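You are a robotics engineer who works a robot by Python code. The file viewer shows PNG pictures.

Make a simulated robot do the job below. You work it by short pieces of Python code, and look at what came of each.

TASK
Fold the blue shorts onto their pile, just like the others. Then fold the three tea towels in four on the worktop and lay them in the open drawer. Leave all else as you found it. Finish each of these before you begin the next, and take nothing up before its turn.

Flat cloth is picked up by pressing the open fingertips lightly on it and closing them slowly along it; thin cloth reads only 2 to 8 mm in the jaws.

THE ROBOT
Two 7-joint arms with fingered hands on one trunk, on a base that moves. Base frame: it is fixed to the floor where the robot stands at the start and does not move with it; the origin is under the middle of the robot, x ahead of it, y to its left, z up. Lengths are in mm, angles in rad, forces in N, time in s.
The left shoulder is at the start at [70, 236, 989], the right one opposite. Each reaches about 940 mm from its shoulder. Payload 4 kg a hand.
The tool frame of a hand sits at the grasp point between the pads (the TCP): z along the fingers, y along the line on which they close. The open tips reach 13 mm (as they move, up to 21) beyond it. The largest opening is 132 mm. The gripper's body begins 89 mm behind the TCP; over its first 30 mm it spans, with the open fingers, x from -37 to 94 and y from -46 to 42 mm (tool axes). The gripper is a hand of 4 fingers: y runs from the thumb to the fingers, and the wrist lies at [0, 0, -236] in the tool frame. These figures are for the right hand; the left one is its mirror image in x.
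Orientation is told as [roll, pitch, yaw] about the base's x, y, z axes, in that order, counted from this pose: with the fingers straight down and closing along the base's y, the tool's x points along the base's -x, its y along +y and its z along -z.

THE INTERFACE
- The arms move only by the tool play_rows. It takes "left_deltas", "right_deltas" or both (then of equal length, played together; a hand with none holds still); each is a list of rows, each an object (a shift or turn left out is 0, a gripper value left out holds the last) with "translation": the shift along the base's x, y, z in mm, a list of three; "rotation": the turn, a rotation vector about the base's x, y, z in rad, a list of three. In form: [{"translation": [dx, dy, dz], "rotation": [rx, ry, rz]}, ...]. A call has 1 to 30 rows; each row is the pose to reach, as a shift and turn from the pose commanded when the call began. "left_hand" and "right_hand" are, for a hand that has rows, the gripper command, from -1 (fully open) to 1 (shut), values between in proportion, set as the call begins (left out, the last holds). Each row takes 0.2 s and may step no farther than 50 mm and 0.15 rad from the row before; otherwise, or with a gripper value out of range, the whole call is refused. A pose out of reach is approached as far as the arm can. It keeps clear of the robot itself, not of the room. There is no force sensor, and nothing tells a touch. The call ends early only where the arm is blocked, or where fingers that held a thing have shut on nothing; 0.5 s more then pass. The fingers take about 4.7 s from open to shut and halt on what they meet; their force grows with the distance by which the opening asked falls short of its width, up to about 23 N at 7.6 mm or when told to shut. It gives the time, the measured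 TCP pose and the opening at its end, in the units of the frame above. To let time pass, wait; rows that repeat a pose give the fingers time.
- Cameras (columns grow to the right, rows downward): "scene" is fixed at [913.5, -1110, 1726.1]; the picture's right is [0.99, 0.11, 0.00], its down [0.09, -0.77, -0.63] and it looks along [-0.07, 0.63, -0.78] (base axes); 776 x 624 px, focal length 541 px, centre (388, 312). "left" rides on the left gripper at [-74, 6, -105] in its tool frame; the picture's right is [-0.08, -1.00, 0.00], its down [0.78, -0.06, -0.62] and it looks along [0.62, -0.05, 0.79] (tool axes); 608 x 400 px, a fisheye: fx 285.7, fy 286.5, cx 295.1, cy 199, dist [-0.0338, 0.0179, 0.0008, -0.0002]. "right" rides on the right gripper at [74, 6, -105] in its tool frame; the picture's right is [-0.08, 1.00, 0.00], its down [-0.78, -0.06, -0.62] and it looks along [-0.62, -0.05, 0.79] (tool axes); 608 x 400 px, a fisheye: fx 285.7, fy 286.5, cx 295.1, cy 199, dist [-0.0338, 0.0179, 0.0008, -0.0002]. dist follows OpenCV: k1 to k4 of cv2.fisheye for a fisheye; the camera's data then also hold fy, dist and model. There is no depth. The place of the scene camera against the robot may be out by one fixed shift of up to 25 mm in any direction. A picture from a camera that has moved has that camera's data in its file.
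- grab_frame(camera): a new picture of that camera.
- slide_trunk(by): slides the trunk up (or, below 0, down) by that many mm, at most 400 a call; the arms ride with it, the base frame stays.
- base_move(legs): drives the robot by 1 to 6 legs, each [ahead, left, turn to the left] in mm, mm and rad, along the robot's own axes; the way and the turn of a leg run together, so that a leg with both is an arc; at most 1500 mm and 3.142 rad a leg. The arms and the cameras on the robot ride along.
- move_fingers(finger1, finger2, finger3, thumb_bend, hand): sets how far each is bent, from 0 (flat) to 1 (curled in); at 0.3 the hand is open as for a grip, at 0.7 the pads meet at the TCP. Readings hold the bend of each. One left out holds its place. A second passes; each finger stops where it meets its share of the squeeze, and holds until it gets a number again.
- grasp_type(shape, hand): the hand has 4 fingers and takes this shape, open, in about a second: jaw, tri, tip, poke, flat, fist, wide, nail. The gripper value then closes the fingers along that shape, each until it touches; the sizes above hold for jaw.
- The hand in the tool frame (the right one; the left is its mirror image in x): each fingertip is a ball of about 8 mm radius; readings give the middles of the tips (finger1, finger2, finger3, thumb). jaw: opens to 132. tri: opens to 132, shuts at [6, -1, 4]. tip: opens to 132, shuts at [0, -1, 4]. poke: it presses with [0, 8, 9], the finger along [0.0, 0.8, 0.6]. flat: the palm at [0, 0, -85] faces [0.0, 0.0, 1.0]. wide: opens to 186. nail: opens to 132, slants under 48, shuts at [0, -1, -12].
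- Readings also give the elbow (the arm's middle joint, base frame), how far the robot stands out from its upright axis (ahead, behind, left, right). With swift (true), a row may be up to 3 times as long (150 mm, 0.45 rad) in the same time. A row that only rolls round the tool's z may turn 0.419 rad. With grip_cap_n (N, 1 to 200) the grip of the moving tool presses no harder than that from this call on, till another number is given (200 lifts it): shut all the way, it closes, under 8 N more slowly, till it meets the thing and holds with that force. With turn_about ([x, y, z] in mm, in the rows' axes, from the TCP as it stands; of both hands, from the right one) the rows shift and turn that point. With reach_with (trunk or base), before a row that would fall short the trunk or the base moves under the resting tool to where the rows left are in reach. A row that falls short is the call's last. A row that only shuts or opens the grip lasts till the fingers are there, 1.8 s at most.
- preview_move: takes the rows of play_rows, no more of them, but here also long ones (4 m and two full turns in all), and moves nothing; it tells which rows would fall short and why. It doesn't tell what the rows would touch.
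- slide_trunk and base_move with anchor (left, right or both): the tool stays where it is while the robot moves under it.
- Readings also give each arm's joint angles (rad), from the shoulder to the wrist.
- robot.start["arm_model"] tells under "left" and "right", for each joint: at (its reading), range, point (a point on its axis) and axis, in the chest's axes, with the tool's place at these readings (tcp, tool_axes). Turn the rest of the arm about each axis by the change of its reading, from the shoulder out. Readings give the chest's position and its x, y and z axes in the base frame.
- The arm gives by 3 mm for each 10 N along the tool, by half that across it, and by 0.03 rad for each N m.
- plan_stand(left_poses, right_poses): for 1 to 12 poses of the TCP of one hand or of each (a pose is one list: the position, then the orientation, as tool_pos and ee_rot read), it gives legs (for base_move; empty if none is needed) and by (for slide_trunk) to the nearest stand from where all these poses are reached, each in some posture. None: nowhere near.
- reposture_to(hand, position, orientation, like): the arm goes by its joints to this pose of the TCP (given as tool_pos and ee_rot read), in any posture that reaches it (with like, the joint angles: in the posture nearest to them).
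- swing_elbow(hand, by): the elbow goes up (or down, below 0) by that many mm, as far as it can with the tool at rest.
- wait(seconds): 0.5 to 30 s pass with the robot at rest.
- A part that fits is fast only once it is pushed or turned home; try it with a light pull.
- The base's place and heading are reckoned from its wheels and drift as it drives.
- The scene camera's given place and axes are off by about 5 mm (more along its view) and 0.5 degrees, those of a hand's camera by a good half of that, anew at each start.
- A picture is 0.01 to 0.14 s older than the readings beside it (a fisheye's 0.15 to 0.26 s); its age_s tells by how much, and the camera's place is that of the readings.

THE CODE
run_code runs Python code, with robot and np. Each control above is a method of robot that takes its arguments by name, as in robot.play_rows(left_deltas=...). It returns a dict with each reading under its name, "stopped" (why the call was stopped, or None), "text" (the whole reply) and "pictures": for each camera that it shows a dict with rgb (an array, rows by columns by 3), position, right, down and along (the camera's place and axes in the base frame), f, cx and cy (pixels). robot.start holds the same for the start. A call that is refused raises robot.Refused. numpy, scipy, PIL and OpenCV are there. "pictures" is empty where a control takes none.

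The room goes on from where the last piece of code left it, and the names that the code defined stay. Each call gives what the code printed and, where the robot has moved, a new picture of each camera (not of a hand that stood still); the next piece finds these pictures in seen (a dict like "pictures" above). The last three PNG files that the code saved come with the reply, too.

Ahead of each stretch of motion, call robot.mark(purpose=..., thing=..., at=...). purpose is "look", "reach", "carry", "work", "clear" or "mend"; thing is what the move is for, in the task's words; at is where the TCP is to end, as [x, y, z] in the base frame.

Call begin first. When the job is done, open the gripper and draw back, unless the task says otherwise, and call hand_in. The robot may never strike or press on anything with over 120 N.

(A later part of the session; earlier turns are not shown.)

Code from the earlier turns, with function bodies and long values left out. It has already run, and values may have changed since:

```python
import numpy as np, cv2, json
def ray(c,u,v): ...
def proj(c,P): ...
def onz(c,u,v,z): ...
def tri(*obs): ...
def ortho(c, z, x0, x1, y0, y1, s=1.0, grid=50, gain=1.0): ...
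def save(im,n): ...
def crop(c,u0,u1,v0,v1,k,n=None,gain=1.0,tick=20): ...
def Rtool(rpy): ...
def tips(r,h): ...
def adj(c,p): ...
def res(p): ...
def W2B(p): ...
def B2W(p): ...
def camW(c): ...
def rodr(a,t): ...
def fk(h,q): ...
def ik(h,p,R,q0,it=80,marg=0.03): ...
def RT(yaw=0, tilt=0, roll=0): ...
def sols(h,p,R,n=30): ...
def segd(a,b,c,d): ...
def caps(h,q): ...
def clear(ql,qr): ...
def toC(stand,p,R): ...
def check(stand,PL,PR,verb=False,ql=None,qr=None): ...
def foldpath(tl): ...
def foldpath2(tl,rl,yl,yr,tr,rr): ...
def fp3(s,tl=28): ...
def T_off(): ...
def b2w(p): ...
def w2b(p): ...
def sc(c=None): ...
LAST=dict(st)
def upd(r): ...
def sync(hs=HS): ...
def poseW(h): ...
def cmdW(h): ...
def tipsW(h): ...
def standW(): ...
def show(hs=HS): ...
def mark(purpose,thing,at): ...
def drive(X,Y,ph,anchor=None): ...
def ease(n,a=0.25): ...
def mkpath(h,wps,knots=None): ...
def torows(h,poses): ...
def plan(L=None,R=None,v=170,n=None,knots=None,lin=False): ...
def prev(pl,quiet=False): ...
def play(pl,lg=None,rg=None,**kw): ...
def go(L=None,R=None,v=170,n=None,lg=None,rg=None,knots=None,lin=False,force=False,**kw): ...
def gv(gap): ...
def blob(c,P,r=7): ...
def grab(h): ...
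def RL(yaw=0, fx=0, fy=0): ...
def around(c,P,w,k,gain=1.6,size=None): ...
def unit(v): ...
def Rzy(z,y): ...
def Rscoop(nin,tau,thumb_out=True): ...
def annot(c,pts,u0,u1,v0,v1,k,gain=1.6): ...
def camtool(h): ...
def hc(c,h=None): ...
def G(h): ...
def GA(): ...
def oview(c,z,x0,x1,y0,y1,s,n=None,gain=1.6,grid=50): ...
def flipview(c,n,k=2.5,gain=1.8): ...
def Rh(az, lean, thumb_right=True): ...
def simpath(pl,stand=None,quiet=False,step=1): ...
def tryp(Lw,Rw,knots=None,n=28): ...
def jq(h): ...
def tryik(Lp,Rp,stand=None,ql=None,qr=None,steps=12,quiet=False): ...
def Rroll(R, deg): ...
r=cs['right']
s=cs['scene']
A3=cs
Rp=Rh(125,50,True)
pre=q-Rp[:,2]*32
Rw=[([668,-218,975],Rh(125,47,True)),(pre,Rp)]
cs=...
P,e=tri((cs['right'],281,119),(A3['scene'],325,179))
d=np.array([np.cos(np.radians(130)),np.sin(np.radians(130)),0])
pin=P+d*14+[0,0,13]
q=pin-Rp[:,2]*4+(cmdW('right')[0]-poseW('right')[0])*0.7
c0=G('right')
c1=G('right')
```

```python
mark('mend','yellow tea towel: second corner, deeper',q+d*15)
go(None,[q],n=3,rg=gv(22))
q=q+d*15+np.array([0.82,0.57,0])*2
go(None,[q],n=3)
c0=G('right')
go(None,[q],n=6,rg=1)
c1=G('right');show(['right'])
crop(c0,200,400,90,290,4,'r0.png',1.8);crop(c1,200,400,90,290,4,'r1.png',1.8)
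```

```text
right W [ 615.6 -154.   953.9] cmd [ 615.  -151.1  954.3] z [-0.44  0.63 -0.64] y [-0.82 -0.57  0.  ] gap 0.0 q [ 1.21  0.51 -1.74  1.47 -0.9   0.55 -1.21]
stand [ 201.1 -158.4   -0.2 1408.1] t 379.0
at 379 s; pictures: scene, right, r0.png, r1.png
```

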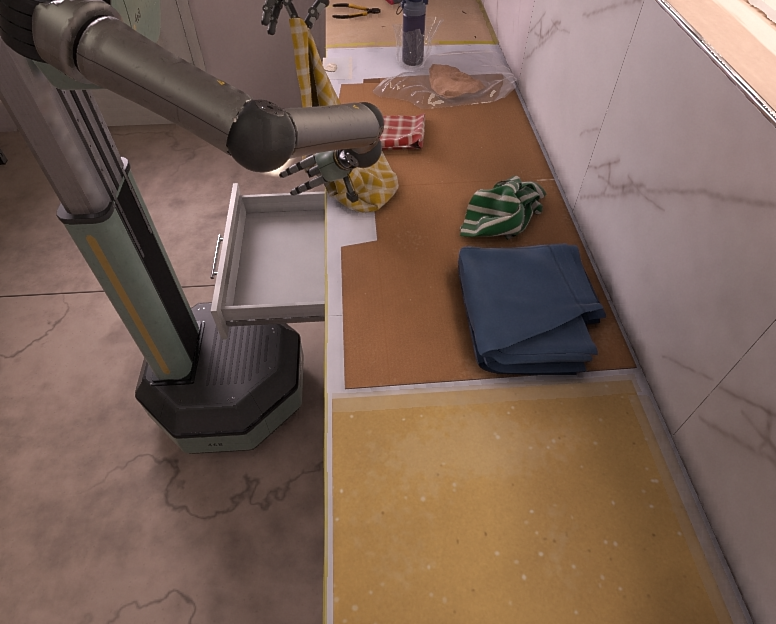

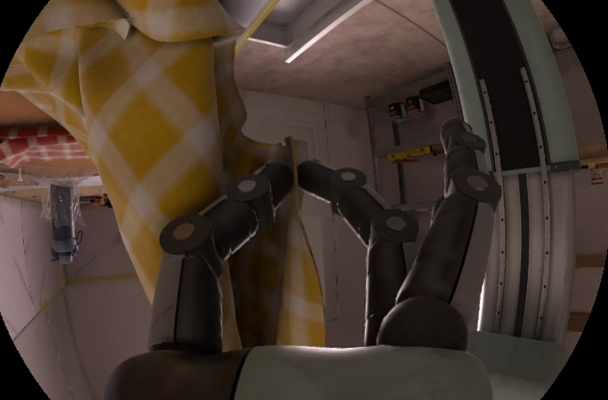

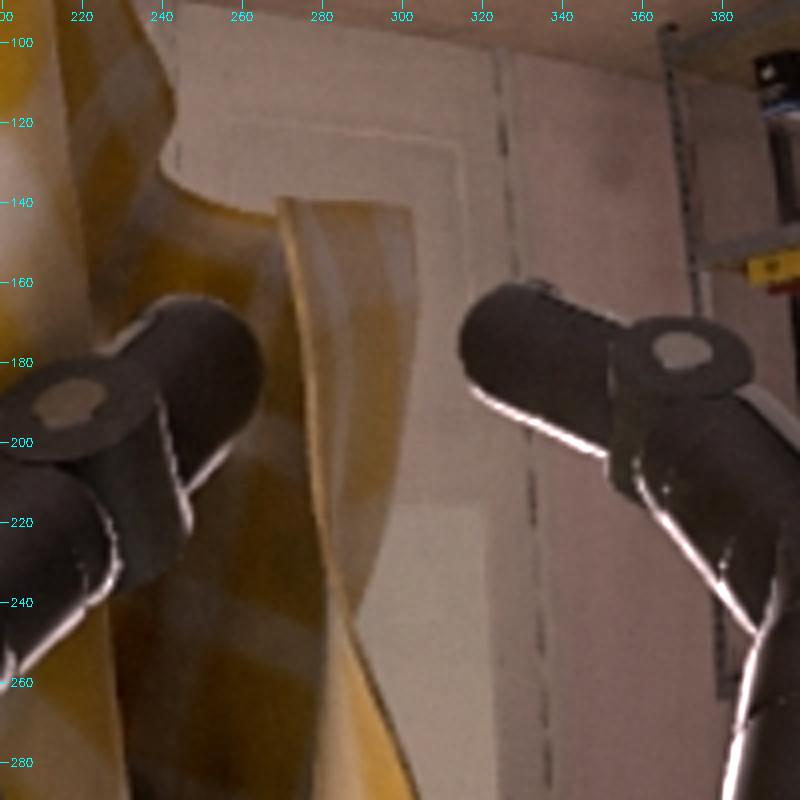

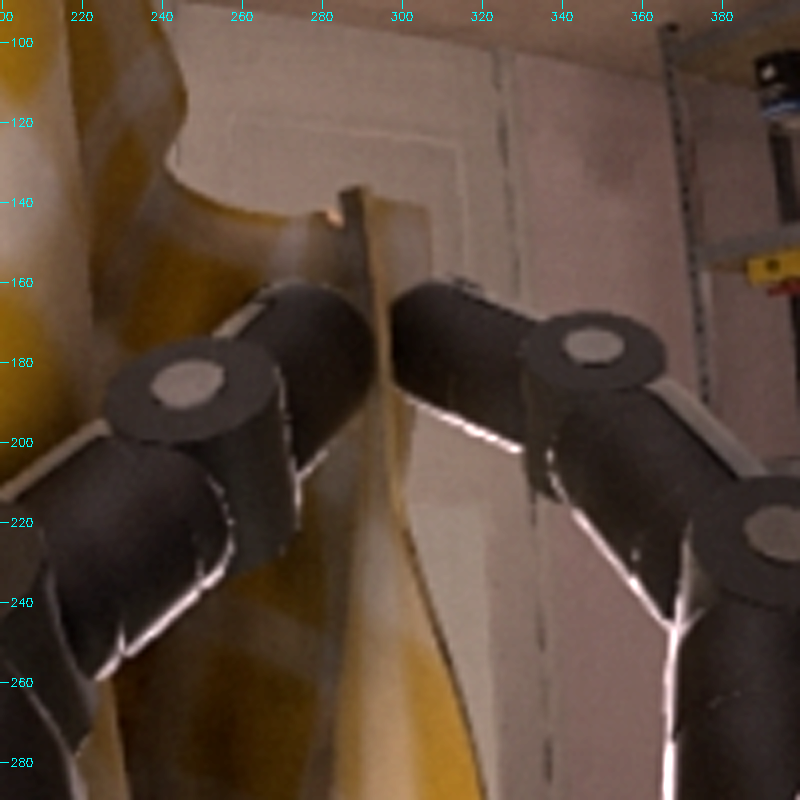

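```python
print(LAST['trunk travel left (down, up)'])
for Xb in(110,140):
    st=np.array([Xb,-200,0,1408.]);dx=Xb-201
    Lw=[([616+dx,-120,1255],RL(85,0,-45)),([575,-70,1330],RL(88,12,-40)),([585,-47,1375],RL(90,22,-35)),([585,-47,1250],RL(90,15,-35)),([935,-47,1095],RL(90,22,-20)),([665,-47,880],RL(90,0,-20))]
    Rw=[([616+dx,-196,954],Rh(125,50,True)),([575,-330,1160],RL(100,15,20)),([585,-353,1375],RL(90,35,10)),([585,-353,1250],RL(90,22,5)),([935,-353,1095],RL(90,22,5)),([665,-353,880],RL(90,0,5))]
    print(Xb);tryik(Lw,Rw,st)
```

```text
[-888.0, 52.0]
110
[np.float64(0.1), np.float64(0.1)] clr 196 [ 1.69  1.12 -1.46  2.27 -0.92  0.43 -0.27] [ 1.21  0.51 -1.75  1.45 -0.9   0.56 -1.22]
[np.float64(0.0), np.float64(0.0)] clr 227 [ 1.88  1.15 -1.39  2.2  -1.1   0.44 -0.2 ] [ 1.62  0.95 -1.49  2.28 -1.25 -0.08 -0.36]
[np.float64(0.1), np.float64(0.1)] clr 246 [ 2.01  1.15 -1.34  2.23 -1.22  0.37 -0.11] [ 2.35  0.85 -1.58  2.35 -1.43  0.16  0.06]
[np.float64(0.0), np.float64(0.0)] clr 246 [ 1.77  1.2  -1.48  2.25 -1.07  0.24 -0.28] [ 2.13  0.77 -1.73  2.31 -1.38  0.07 -0.  ]
[np.float64(0.1), np.float64(0.2)] clr 246 [ 1.56  0.15 -1.9   0.42 -0.9   0.46 -1.02] [ 1.59 -0.03 -2.19  0.3  -0.94  0.48 -0.94]
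[np.float64(0.3), np.float64(0.1)] clr 246 [ 1.18  0.62 -1.67  1.31 -0.96  0.05 -0.93] [ 1.23  0.47 -1.71  1.28 -1.14 -0.14 -0.79]
140
[np.float64(0.1), np.float64(0.1)] clr 196 [ 1.69  1.12 -1.46  2.27 -0.92  0.43 -0.27] [ 1.21  0.51 -1.75  1.45 -0.9   0.56 -1.22]
[np.float64(0.0), np.float64(0.1)] clr 227 [ 1.89  1.21 -1.36  2.3  -1.09  0.45 -0.13] [ 1.63  0.98 -1.48  2.39 -1.26 -0.09 -0.28]
[np.float64(0.1), np.float64(0.1)] clr 246 [ 2.03  1.19 -1.3   2.33 -1.23  0.4  -0.04] [ 2.41  0.86 -1.56  2.44 -1.43  0.23  0.15]
[np.float64(0.0), np.float64(0.0)] clr 246 [ 1.77  1.25 -1.46  2.36 -1.07  0.24 -0.23] [ 2.17  0.78 -1.73  2.41 -1.37  0.1   0.09]
[np.float64(0.0), np.float64(0.1)] clr 246 [ 1.57  0.36 -1.76  0.81 -0.92  0.23 -0.95] [ 1.66  0.2  -1.99  0.77 -0.98  0.19 -0.86]
[np.float64(0.0), np.float64(0.0)] clr 246 [ 1.22  0.68 -1.78  1.46 -0.88  0.04 -0.83] [ 1.38  0.49 -1.98  1.46 -0.98 -0.06 -0.61]
at 379 s; pictures: none, as the robot has not moved
```

```python
mark('work','yellow tea towel: spread its short edge',[585,-352,1370])
drive(135,-200,0)
show()
Lw=[([572,-75,1325],RL(88,12,-42)),([585,-50,1375],RL(90,22,-36))]
Rw=[([570,-330,1150],RL(100,15,22)),([585,-350,1378],RL(90,35,10))]
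pl=plan(Lw,Rw,v=140,knots=[.5,1])
print([round(float(np.linalg.norm(a[0]-b[0]))) for a,b in zip(pl['left'],pl['right'])])
if prev(pl):
    play(pl);show()
    cs=GA()
    crop(cs['left'],100,500,0,400,2,'l.png',1.7)
    crop(cs['right'],100,500,0,400,2,'r.png',1.7)
```

```text
left W [ 544.6 -119.2 1256.2] cmd [ 544.6 -119.2 1256.2] z [ 0.01 -0.71 -0.71] y [-1.    0.06 -0.07] gap 0.0 q [ 1.7   1.15 -1.46  2.29 -0.92  0.44 -0.26]
right W [ 544.8 -195.7  954.8] cmd [ 544.8 -195.7  954.8] z [-0.44  0.63 -0.64] y [-0.82 -0.57  0.  ] gap 0.0 q [ 1.21  0.51 -1.74  1.47 -0.9   0.55 -1.21]
stand [ 130.1 -205.5   -0.2 1407.9] t 380.7
[310, 309, 308, 307, 306, 307, 308, 310, 311, 312, 311, 309, 306, 304, 302, 300, 299, 298, 298, 298, 298, 299, 300, 300]
n 24 every row is in reach
left W [ 586.2  -49.3 1373.9] cmd [ 585.  -50. 1375.] z [ 0.37 -0.55 -0.75] y [-0.93 -0.22 -0.3 ] gap 0.0 q [ 1.99  1.2  -1.27  2.31 -1.22  0.39 -0.05]
right W [ 585.9 -349.4 1377.6] cmd [ 585. -350. 1378.] z [ 0.57  0.14 -0.81] y [-0.82  0.1  -0.56] gap 0.0 q [ 2.58  0.82 -1.77  2.42 -1.29  0.24  0.15]
stand [ 130.4 -205.4   -0.2 1407.6] t 387.3
at 389 s; pictures: scene, right, left, l.png, r.png
```

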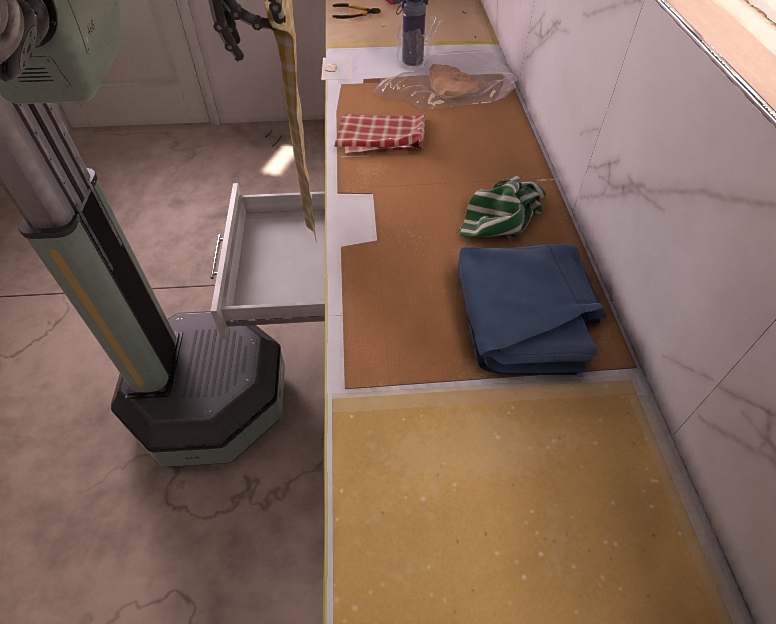

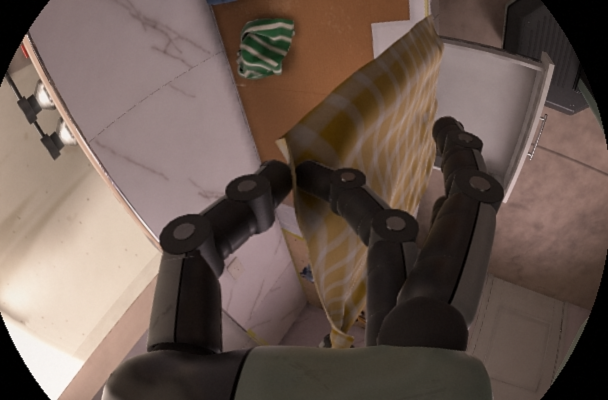

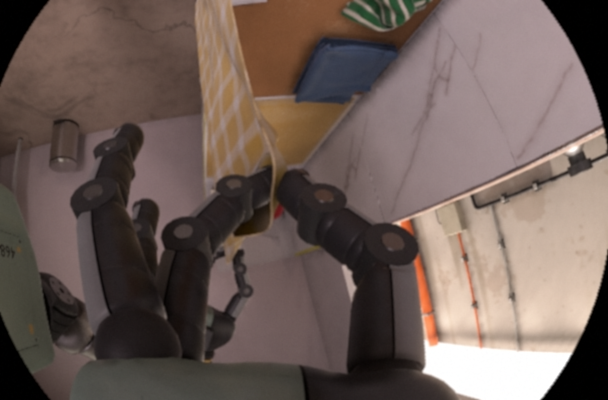

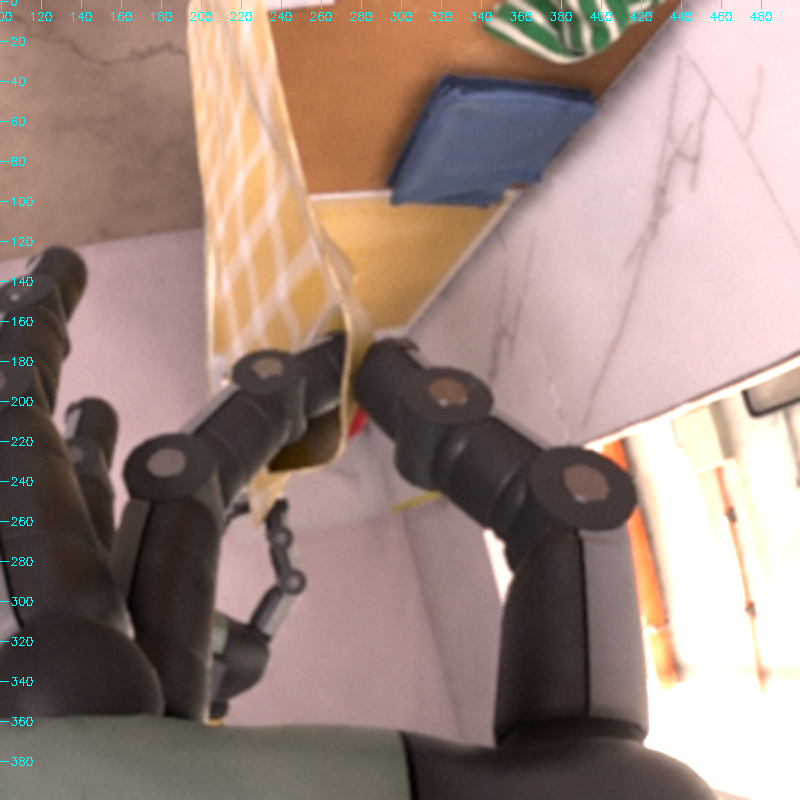

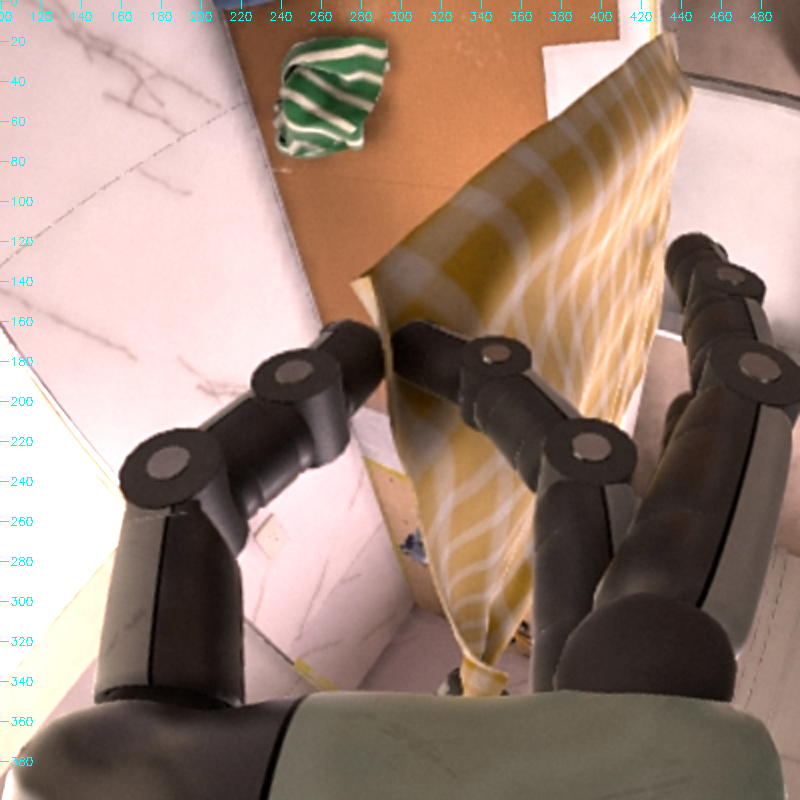

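```python
o,dd=ray(cs['scene'],316,241);print('corner at Y=-366',(o+dd*(-366-o[1])/dd[1]).round(), tri((cs['scene'],316,241),(cs['right'],436,15)))
XZ=[(585,1310),(640,1262),(740,1222),(830,1195),(905,1172)]
Lw=[([x-a,-46,z-b],RL(90,f,l)) for (x,z),f,l,a,b in zip(XZ,[20,18,16,16,20],[-35,-33,-30,-27,-24],[0,2,4,6,7],[15,15,14,14,13])]
Rw=[([x,-353,z],RL(90,f,l)) for (x,z),f,l in zip(XZ,[28,22,18,18,20],[8,6,4,3,3])]
pl=plan(Lw,Rw,v=115)
if prev(pl):
    mark('work','yellow tea towel: draw lower half over the worktop edge',[905,-353,1172])
    play(pl);show()
    cs=GA()
    oview(cs['scene'],856,560,1000,-450,50,1.8,'s.png',1.3)
    oview(cs['left'],856,560,1000,-450,50,1.8,'l.png',1.5)
    oview(cs['right'],856,560,1000,-450,50,1.8,'r.png',1.5)
```

```text
corner at Y=-366 [ 610. -366.  920.] (array([ 603.1, -345.1,  898.7]), [4.9, 4.9])
n 22 every row is in reach
left W [ 900.5  -45.8 1157.9] cmd [ 898.  -46. 1159.] z [ 0.34 -0.38 -0.86] y [-0.94 -0.14 -0.31] gap 0.0 q [ 1.67  0.51 -1.7   1.05 -1.01  0.25 -0.86]
right W [ 906.8 -352.5 1171. ] cmd [ 905. -353. 1172.] z [ 0.34  0.05 -0.94] y [-0.94  0.01 -0.34] gap 0.0 q [ 1.91  0.2  -2.18  0.98 -1.    0.35 -0.68]
stand [ 130.4 -205.4   -0.2 1407.8] t 394.1
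at 395 s; pictures: scene, right, left, s.png, l.png, r.png
```

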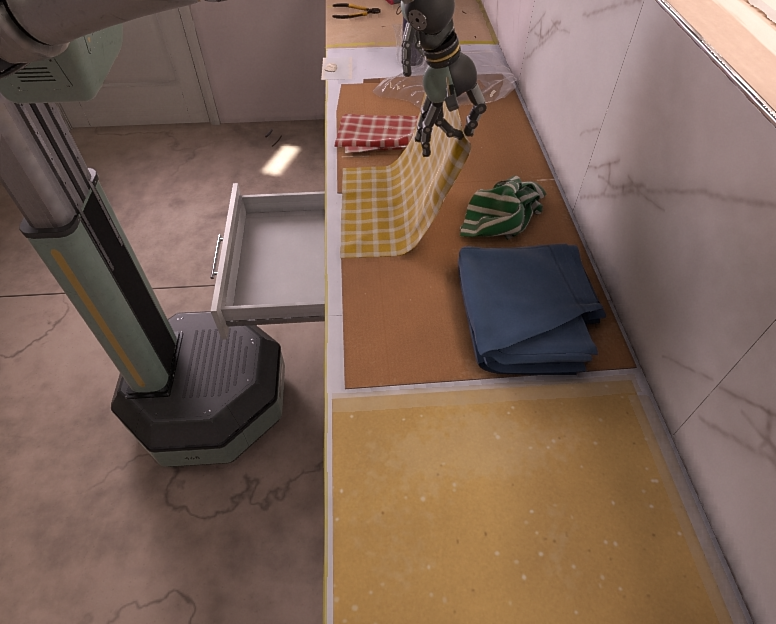

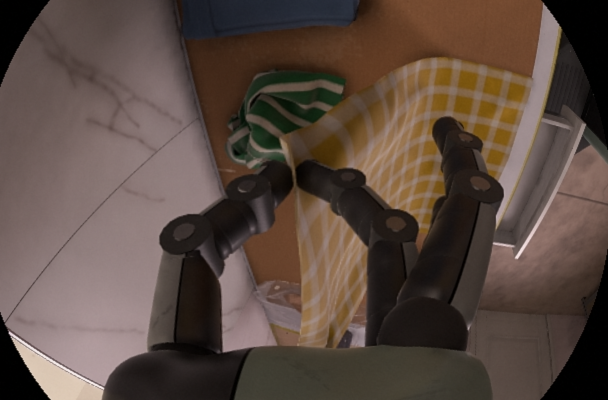

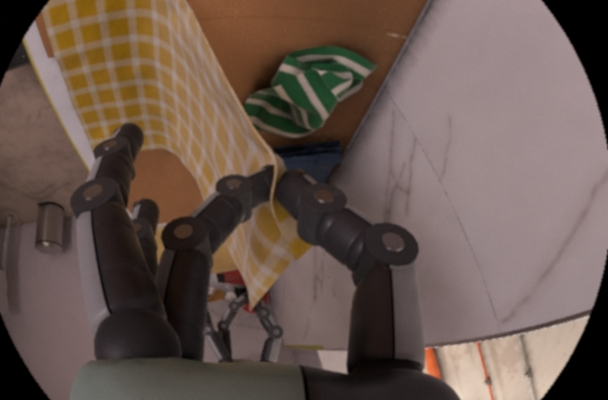

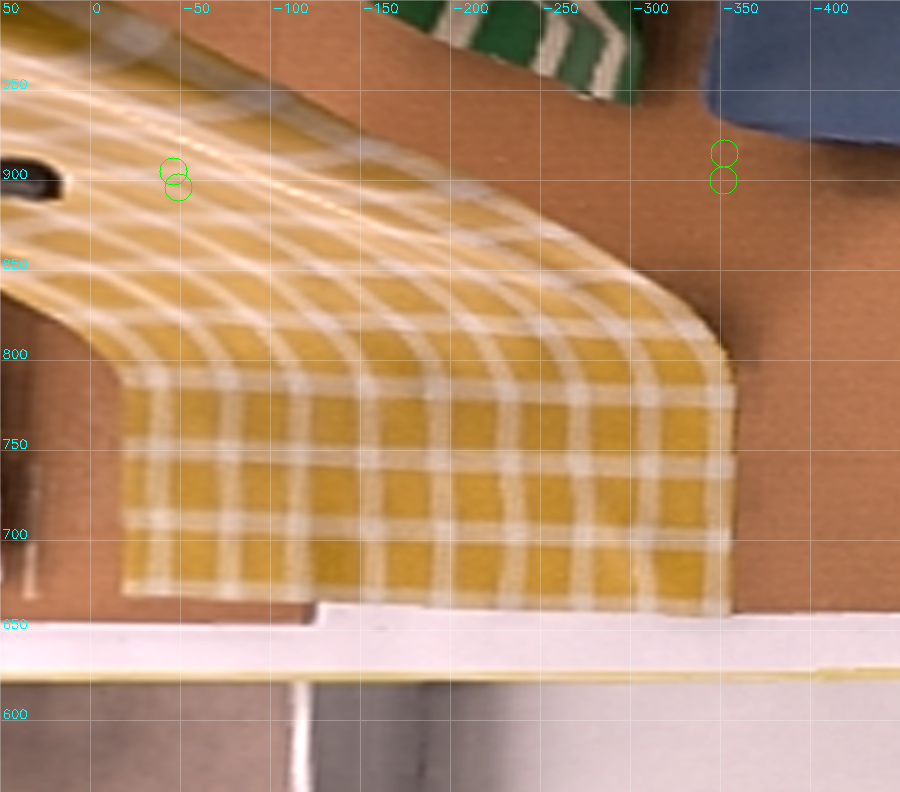

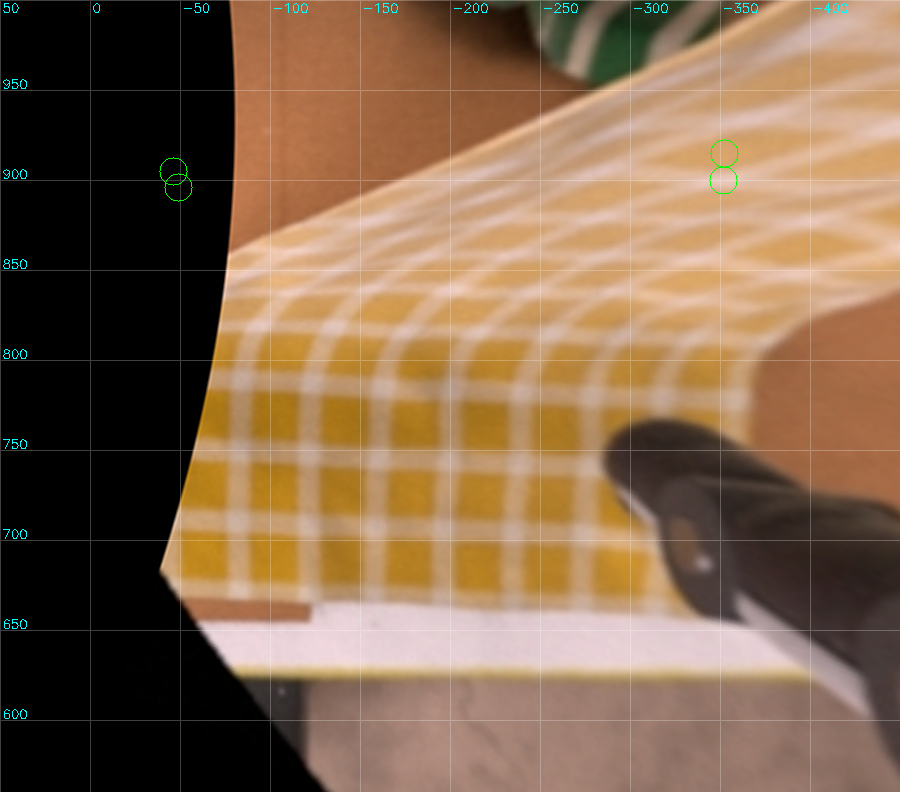

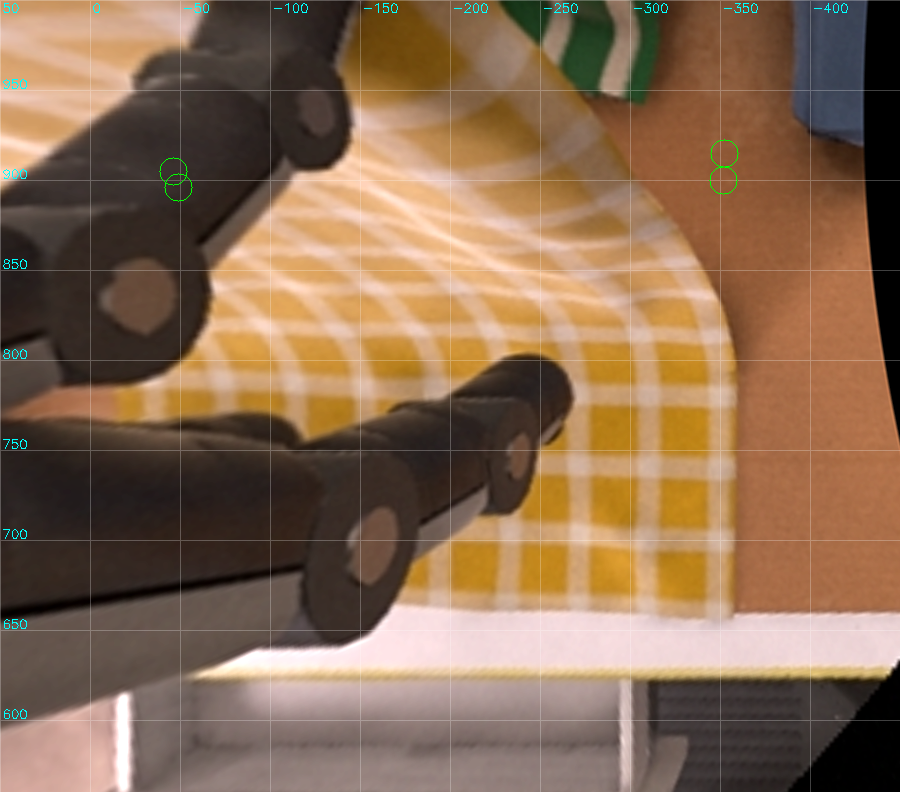

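```python
Lw=[([898,-40,1075],RL(90,16,-22)),([778,-34,985],RL(90,8,-20)),([700,-30,881],RL(88,0,-18))]
Rw=[([890,-347,1090],RL(90,16,3)),([762,-342,995],RL(90,8,3)),([675,-338,878],RL(88,0,3))]
pl=plan(Lw,Rw,v=115)
if prev(pl):
    mark('work','yellow tea towel: first fold',[675,-338,878])
    play(pl);show()
    cs=GA()
    oview(cs['scene'],858,560,1000,-450,50,1.8,'s.png',1.3)
    crop(cs['left'],100,500,0,330,2,'l.png',1.6)
    crop(cs['right'],100,500,0,330,2,'r.png',1.6)
```

```text
n 20 every row is in reach
left W [701.1 -31.  879.8] cmd [700. -30. 881.] z [-0.   -0.31 -0.95] y [-1.    0.04 -0.01] gap 0.0 q [ 1.29  0.61 -1.85  1.3  -0.88  0.13 -0.91]
right W [ 676.  -338.   877.4] cmd [ 675. -338.  878.] z [-0.    0.05 -1.  ] y [-1.    0.03  0.  ] gap 0.0 q [ 1.5   0.34 -2.22  1.41 -0.86  0.06 -0.43]
stand [ 130.4 -205.4   -0.2 1407.7] t 399.7
at 400 s; pictures: scene, right, left, s.png, l.png, r.png
```

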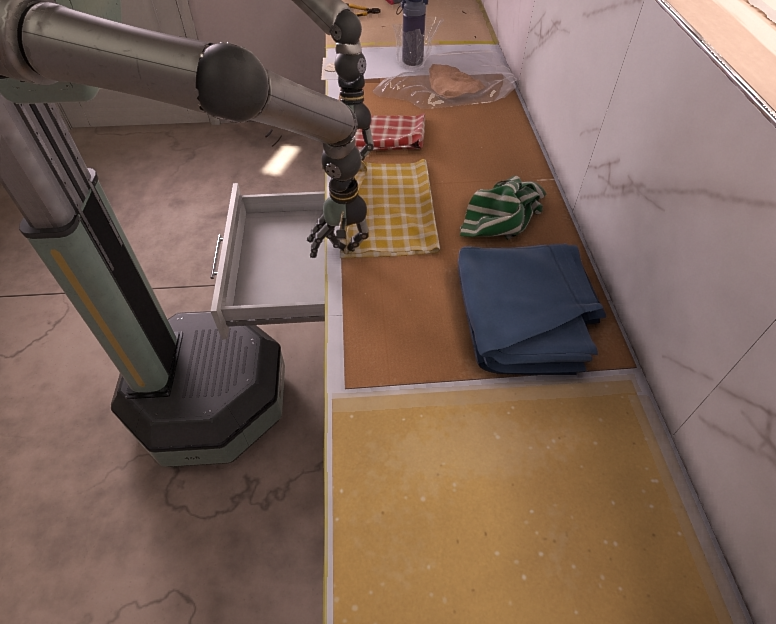

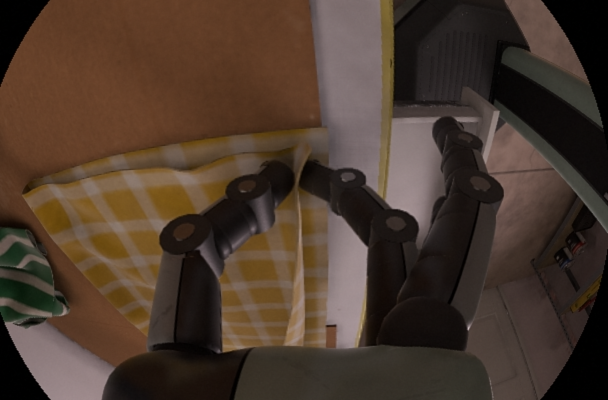

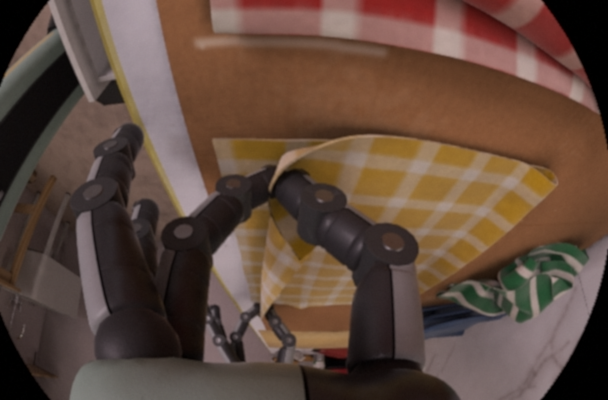

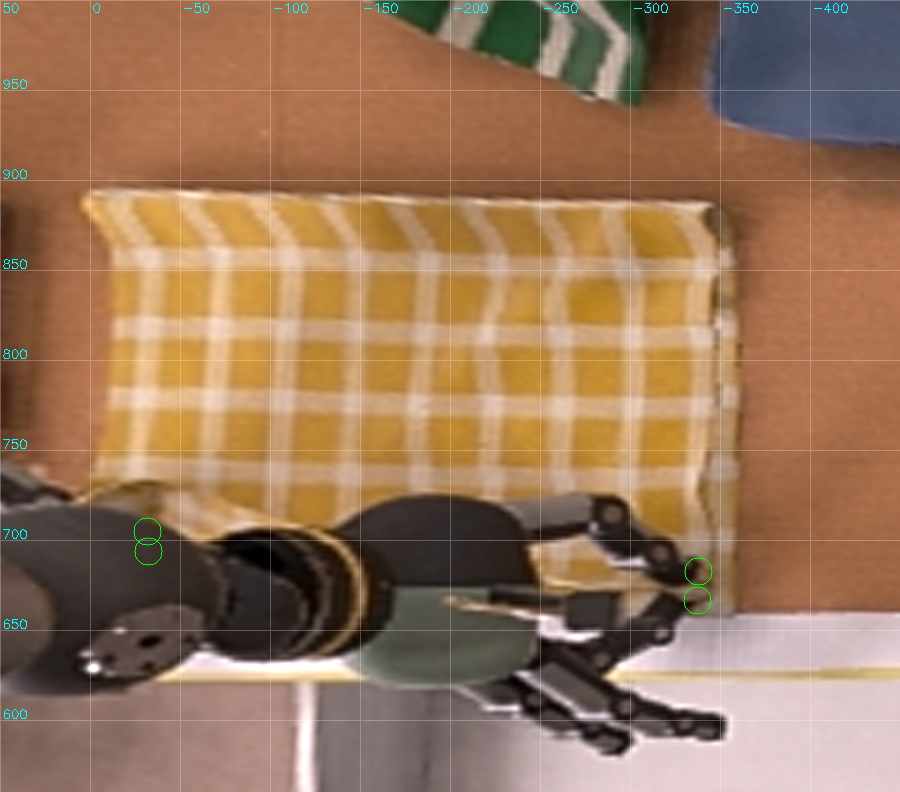

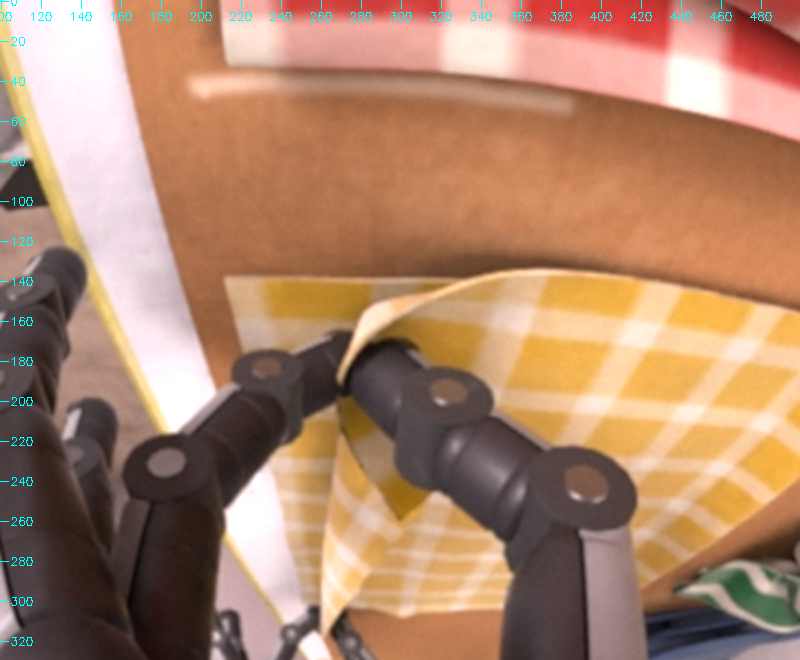

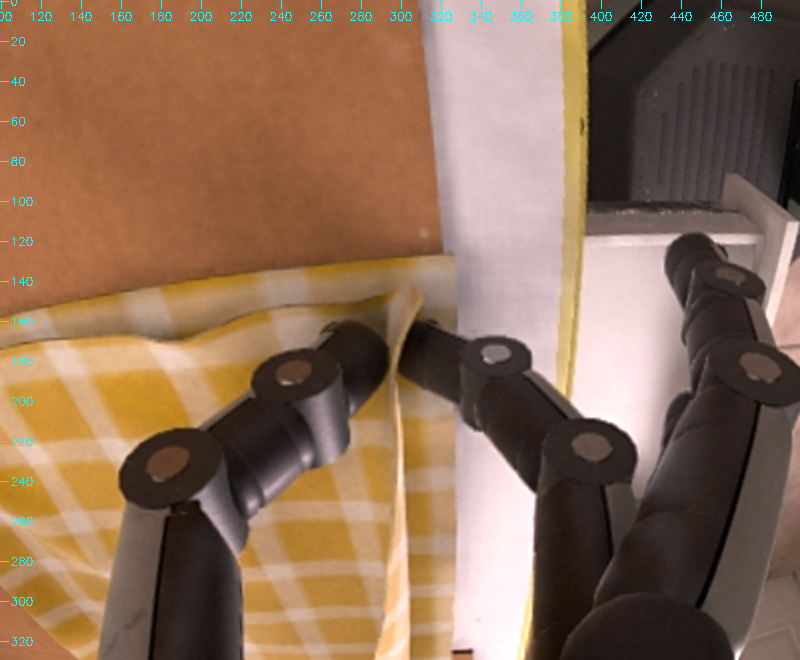

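```python
go([([697,-38,881],RL(88,0,-18))],[([674,-346,878],RL(88,0,3))],n=3)
mark('clear','yellow tea towel',[700,-300,990])
go([([694,-37,884],RL(88,0,-18))],[([672,-347,881],RL(88,0,3))],n=5,lg=gv(26),rg=gv(26))
go([([668,-30,915],RL(88,0,-16)),([640,-90,1010],RL(130,15,-5))],[([662,-352,925],RL(88,0,3)),([740,-330,1020],RL(125,0,3))],v=170)
show()
cs=GA()
oview(cs['scene'],860,560,1000,-450,50,1.8,'s.png',1.3)
oview(cs['left'],860,560,1000,-450,50,1.8,'l.png',1.5)
oview(cs['right'],860,560,1000,-450,50,1.8,'r.png',1.5)
```

```text
left W [ 642.2  -89.8 1009. ] cmd [ 640.  -90. 1010.] z [ 0.26 -0.08 -0.96] y [-0.74 -0.66 -0.14] gap 27.8 q [ 1.44  0.62 -1.7   1.95 -1.25 -0.42  0.42]
right W [ 741.7 -329.6 1020. ] cmd [ 740. -330. 1020.] z [-0.    0.05 -1.  ] y [-0.82 -0.57 -0.03] gap 28.9 q [ 1.77  0.29 -2.2   1.35 -1.    0.33 -1.09]
stand [ 130.4 -205.4   -0.2 1409.2] t 405.9
at 406 s; pictures: scene, right, left, s.png, l.png, r.png
```

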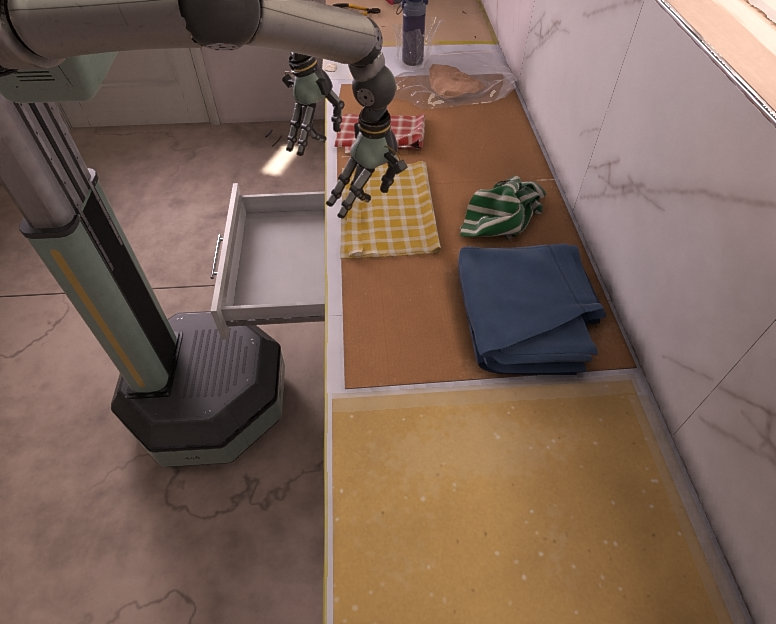

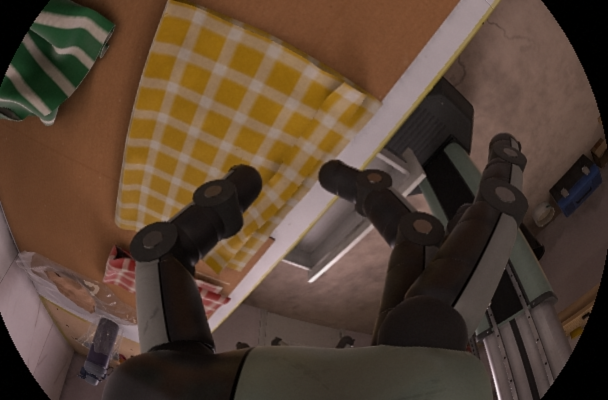

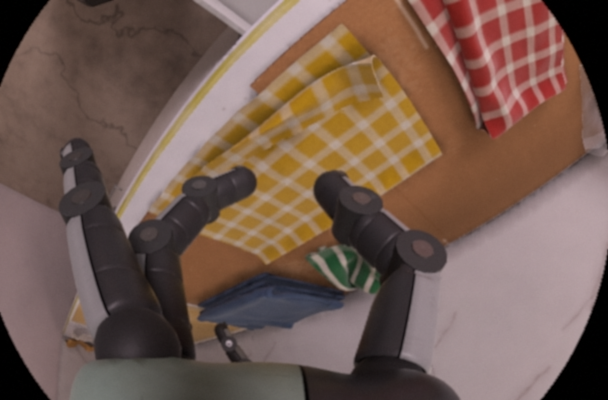

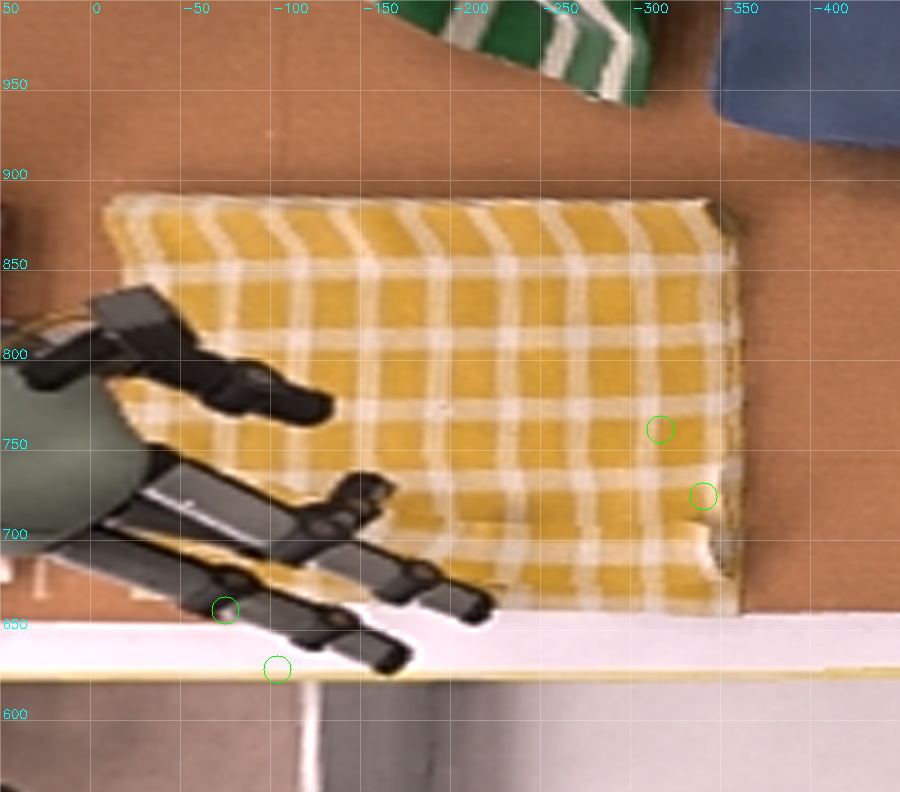

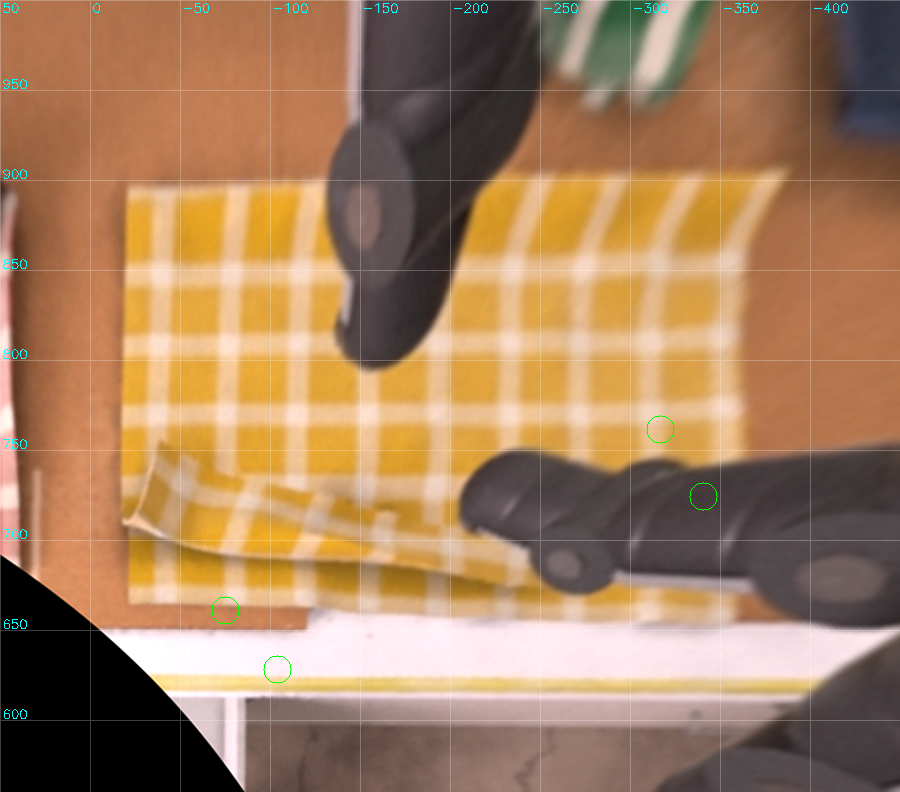

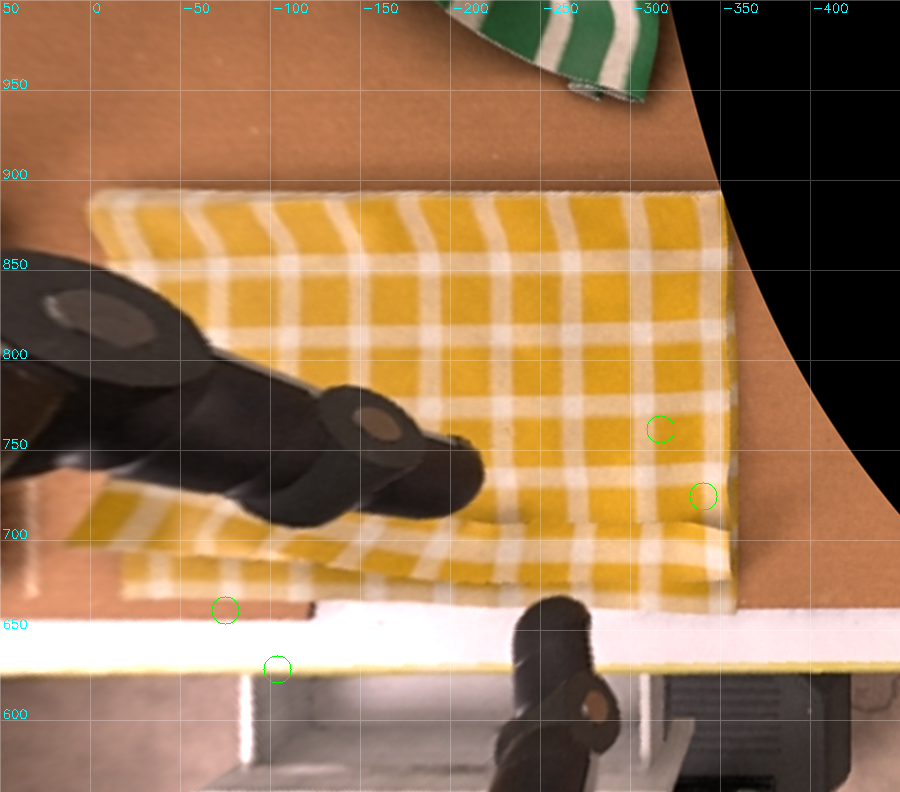

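```python
crop(cs['left'],150,420,10,210,4,'l.png',1.6)
crop(cs['right'],180,400,60,300,4,'r.png',1.7)
crop(cs['scene'],330,400,205,265,12,'s.png',1.3,10)
```

```text
at 406 s; pictures: l.png, r.png, s.png
```

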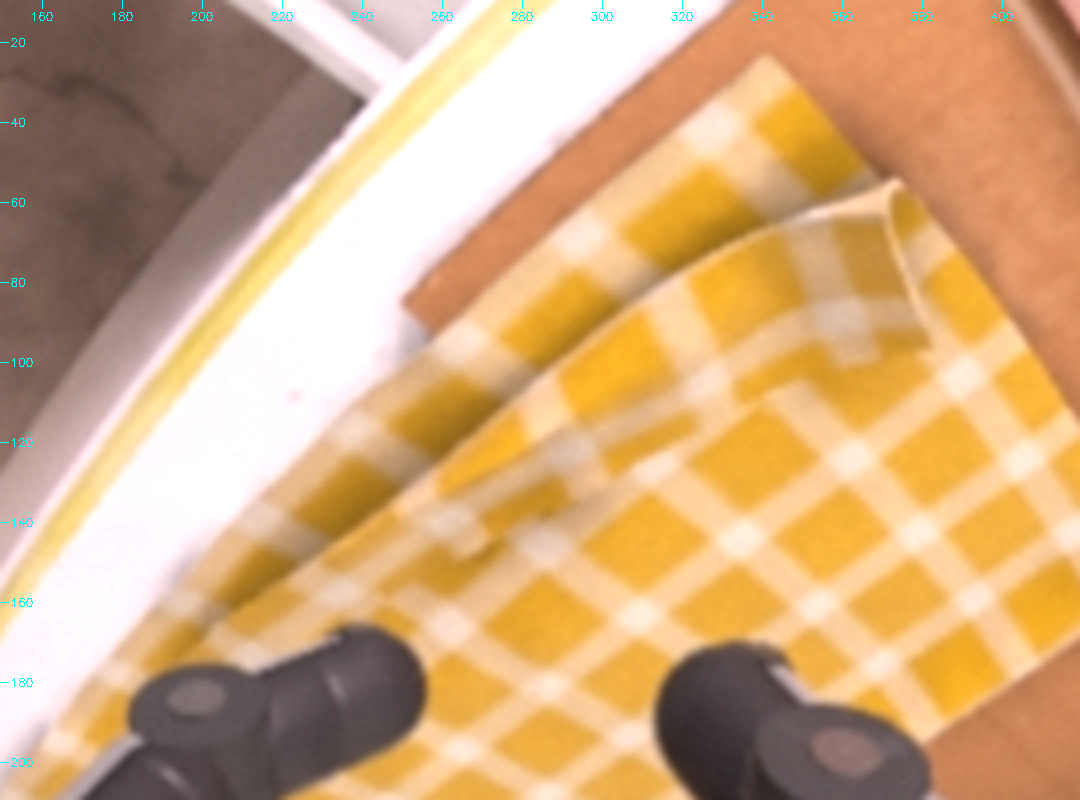

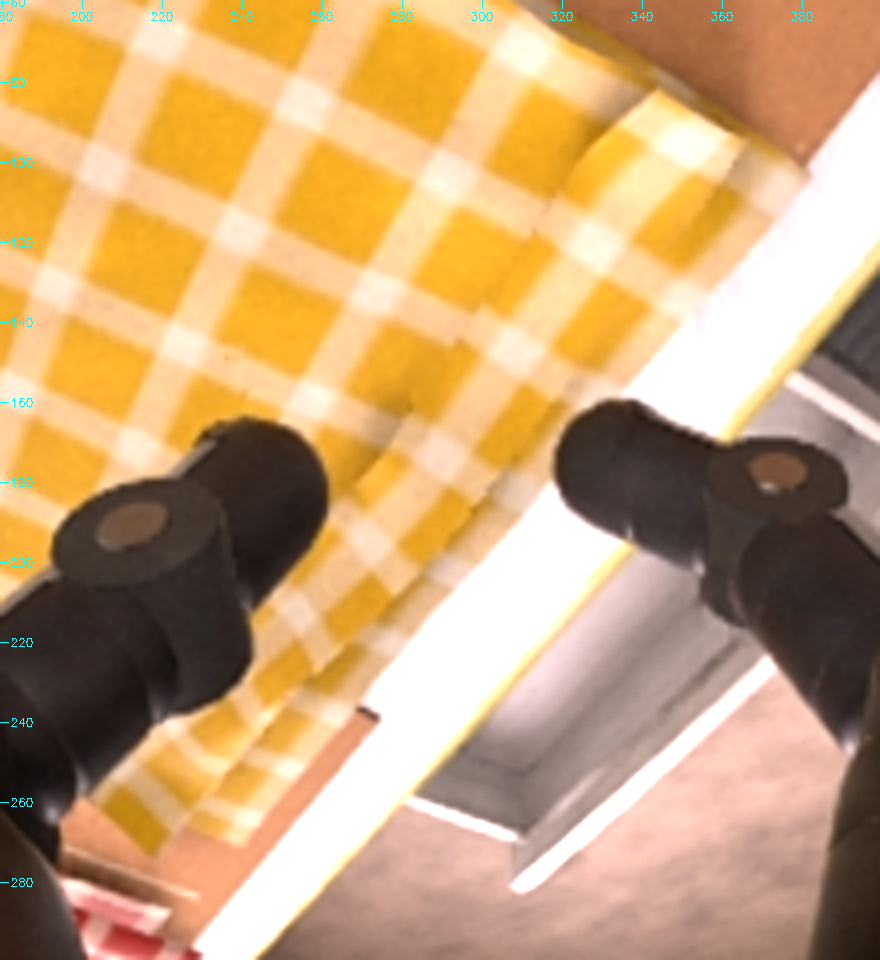

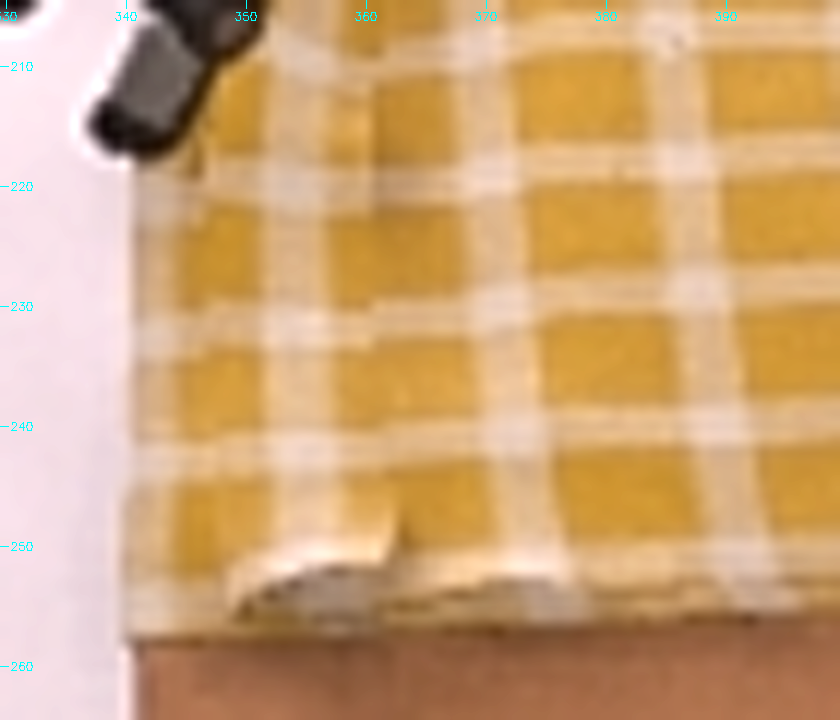

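```python
l,r,s=cs['left'],cs['right'],cs['scene']
print('corner',tri((l,383,97),(r,202,258)))
print('fold end',tri((l,373,55),(r,218,273)))
print('x1',tri((l,360,89),(r,209,254)))
for z in(860,866,872,878,884):print(z,[onz(l,u,v,z).round()[:2] for u,v in((383,97),(363,100),(328,112),(296,133),(268,147))],onz(r,202,258,z).round()[:2])
print('scene edge',[onz(s,u,v,864).round() for u,v in((360.5,212),(360.5,221),(363,249))])
print('right edge',[onz(r,u,v,864).round() for u,v in((345,82),(317,111),(298,138),(282,163))])
```

```text
corner (array([739.1, -38.2, 878.3]), [2.3, 2.3])
fold end (array([701.5, -18.2, 877. ]), [2.2, 2.2])
x1 (array([727.6, -48.8, 869.6]), [2.8, 2.8])
860 [array([757., -39.]), array([744., -57.]), array([729., -92.]), array([ 725., -132.]), array([ 715., -166.])] [735. -14.]
866 [array([752., -38.]), array([740., -56.]), array([725., -90.]), array([ 721., -129.]), array([ 711., -162.])] [736. -23.]
872 [array([747., -38.]), array([735., -55.]), array([721., -88.]), array([ 717., -127.]), array([ 707., -158.])] [737. -32.]
878 [array([742., -37.]), array([731., -54.]), array([717., -86.]), array([ 712., -124.]), array([ 704., -154.])] [738. -41.]
884 [array([737., -37.]), array([726., -53.]), array([713., -84.]), array([ 708., -121.]), array([ 700., -151.])] [739. -49.]
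scene edge [array([ 711., -211.,  864.]), array([ 709., -244.,  864.]), array([ 711., -340.,  864.])]
right edge [array([ 705., -356.,  864.]), array([ 711., -316.,  864.]), array([ 711., -279.,  864.]), array([ 710., -243.,  864.])]
at 406 s; pictures: none, as the robot has not moved
```

```python
mark('mend','yellow tea towel: flip the turned-back edge',[655,-62,878])
drive(215,-200,0)
Lw=[([765,-62,930],RT(170,0)),([768,-62,875],RT(180,0))]
go(Lw,None,v=150)
show(['left']);print(tipsW('left').round())
cs=GA();crop(cs['left'],100,500,0,330,2,'l.png',1.6)
oview(cs['left'],860,600,900,-250,50,2.5,'o.png',1.5)
```

```text
left W [768.5 -61.5 875.3] cmd [768. -62. 875.] z [-0.    0.01 -1.  ] y [-0. -1. -0.] gap 27.8 q [ 1.28  0.37 -1.8   1.27 -1.17 -0.17  0.89]
stand [ 213.6 -198.1    0.2 1408.9] t 411.0
[[ 745. -163.  886.]
 [ 769.  -82.  870.]
 [ 792. -165.  887.]
 [ 769.  -38.  872.]]
at 411 s; pictures: scene, right, left, l.png, o.png
```

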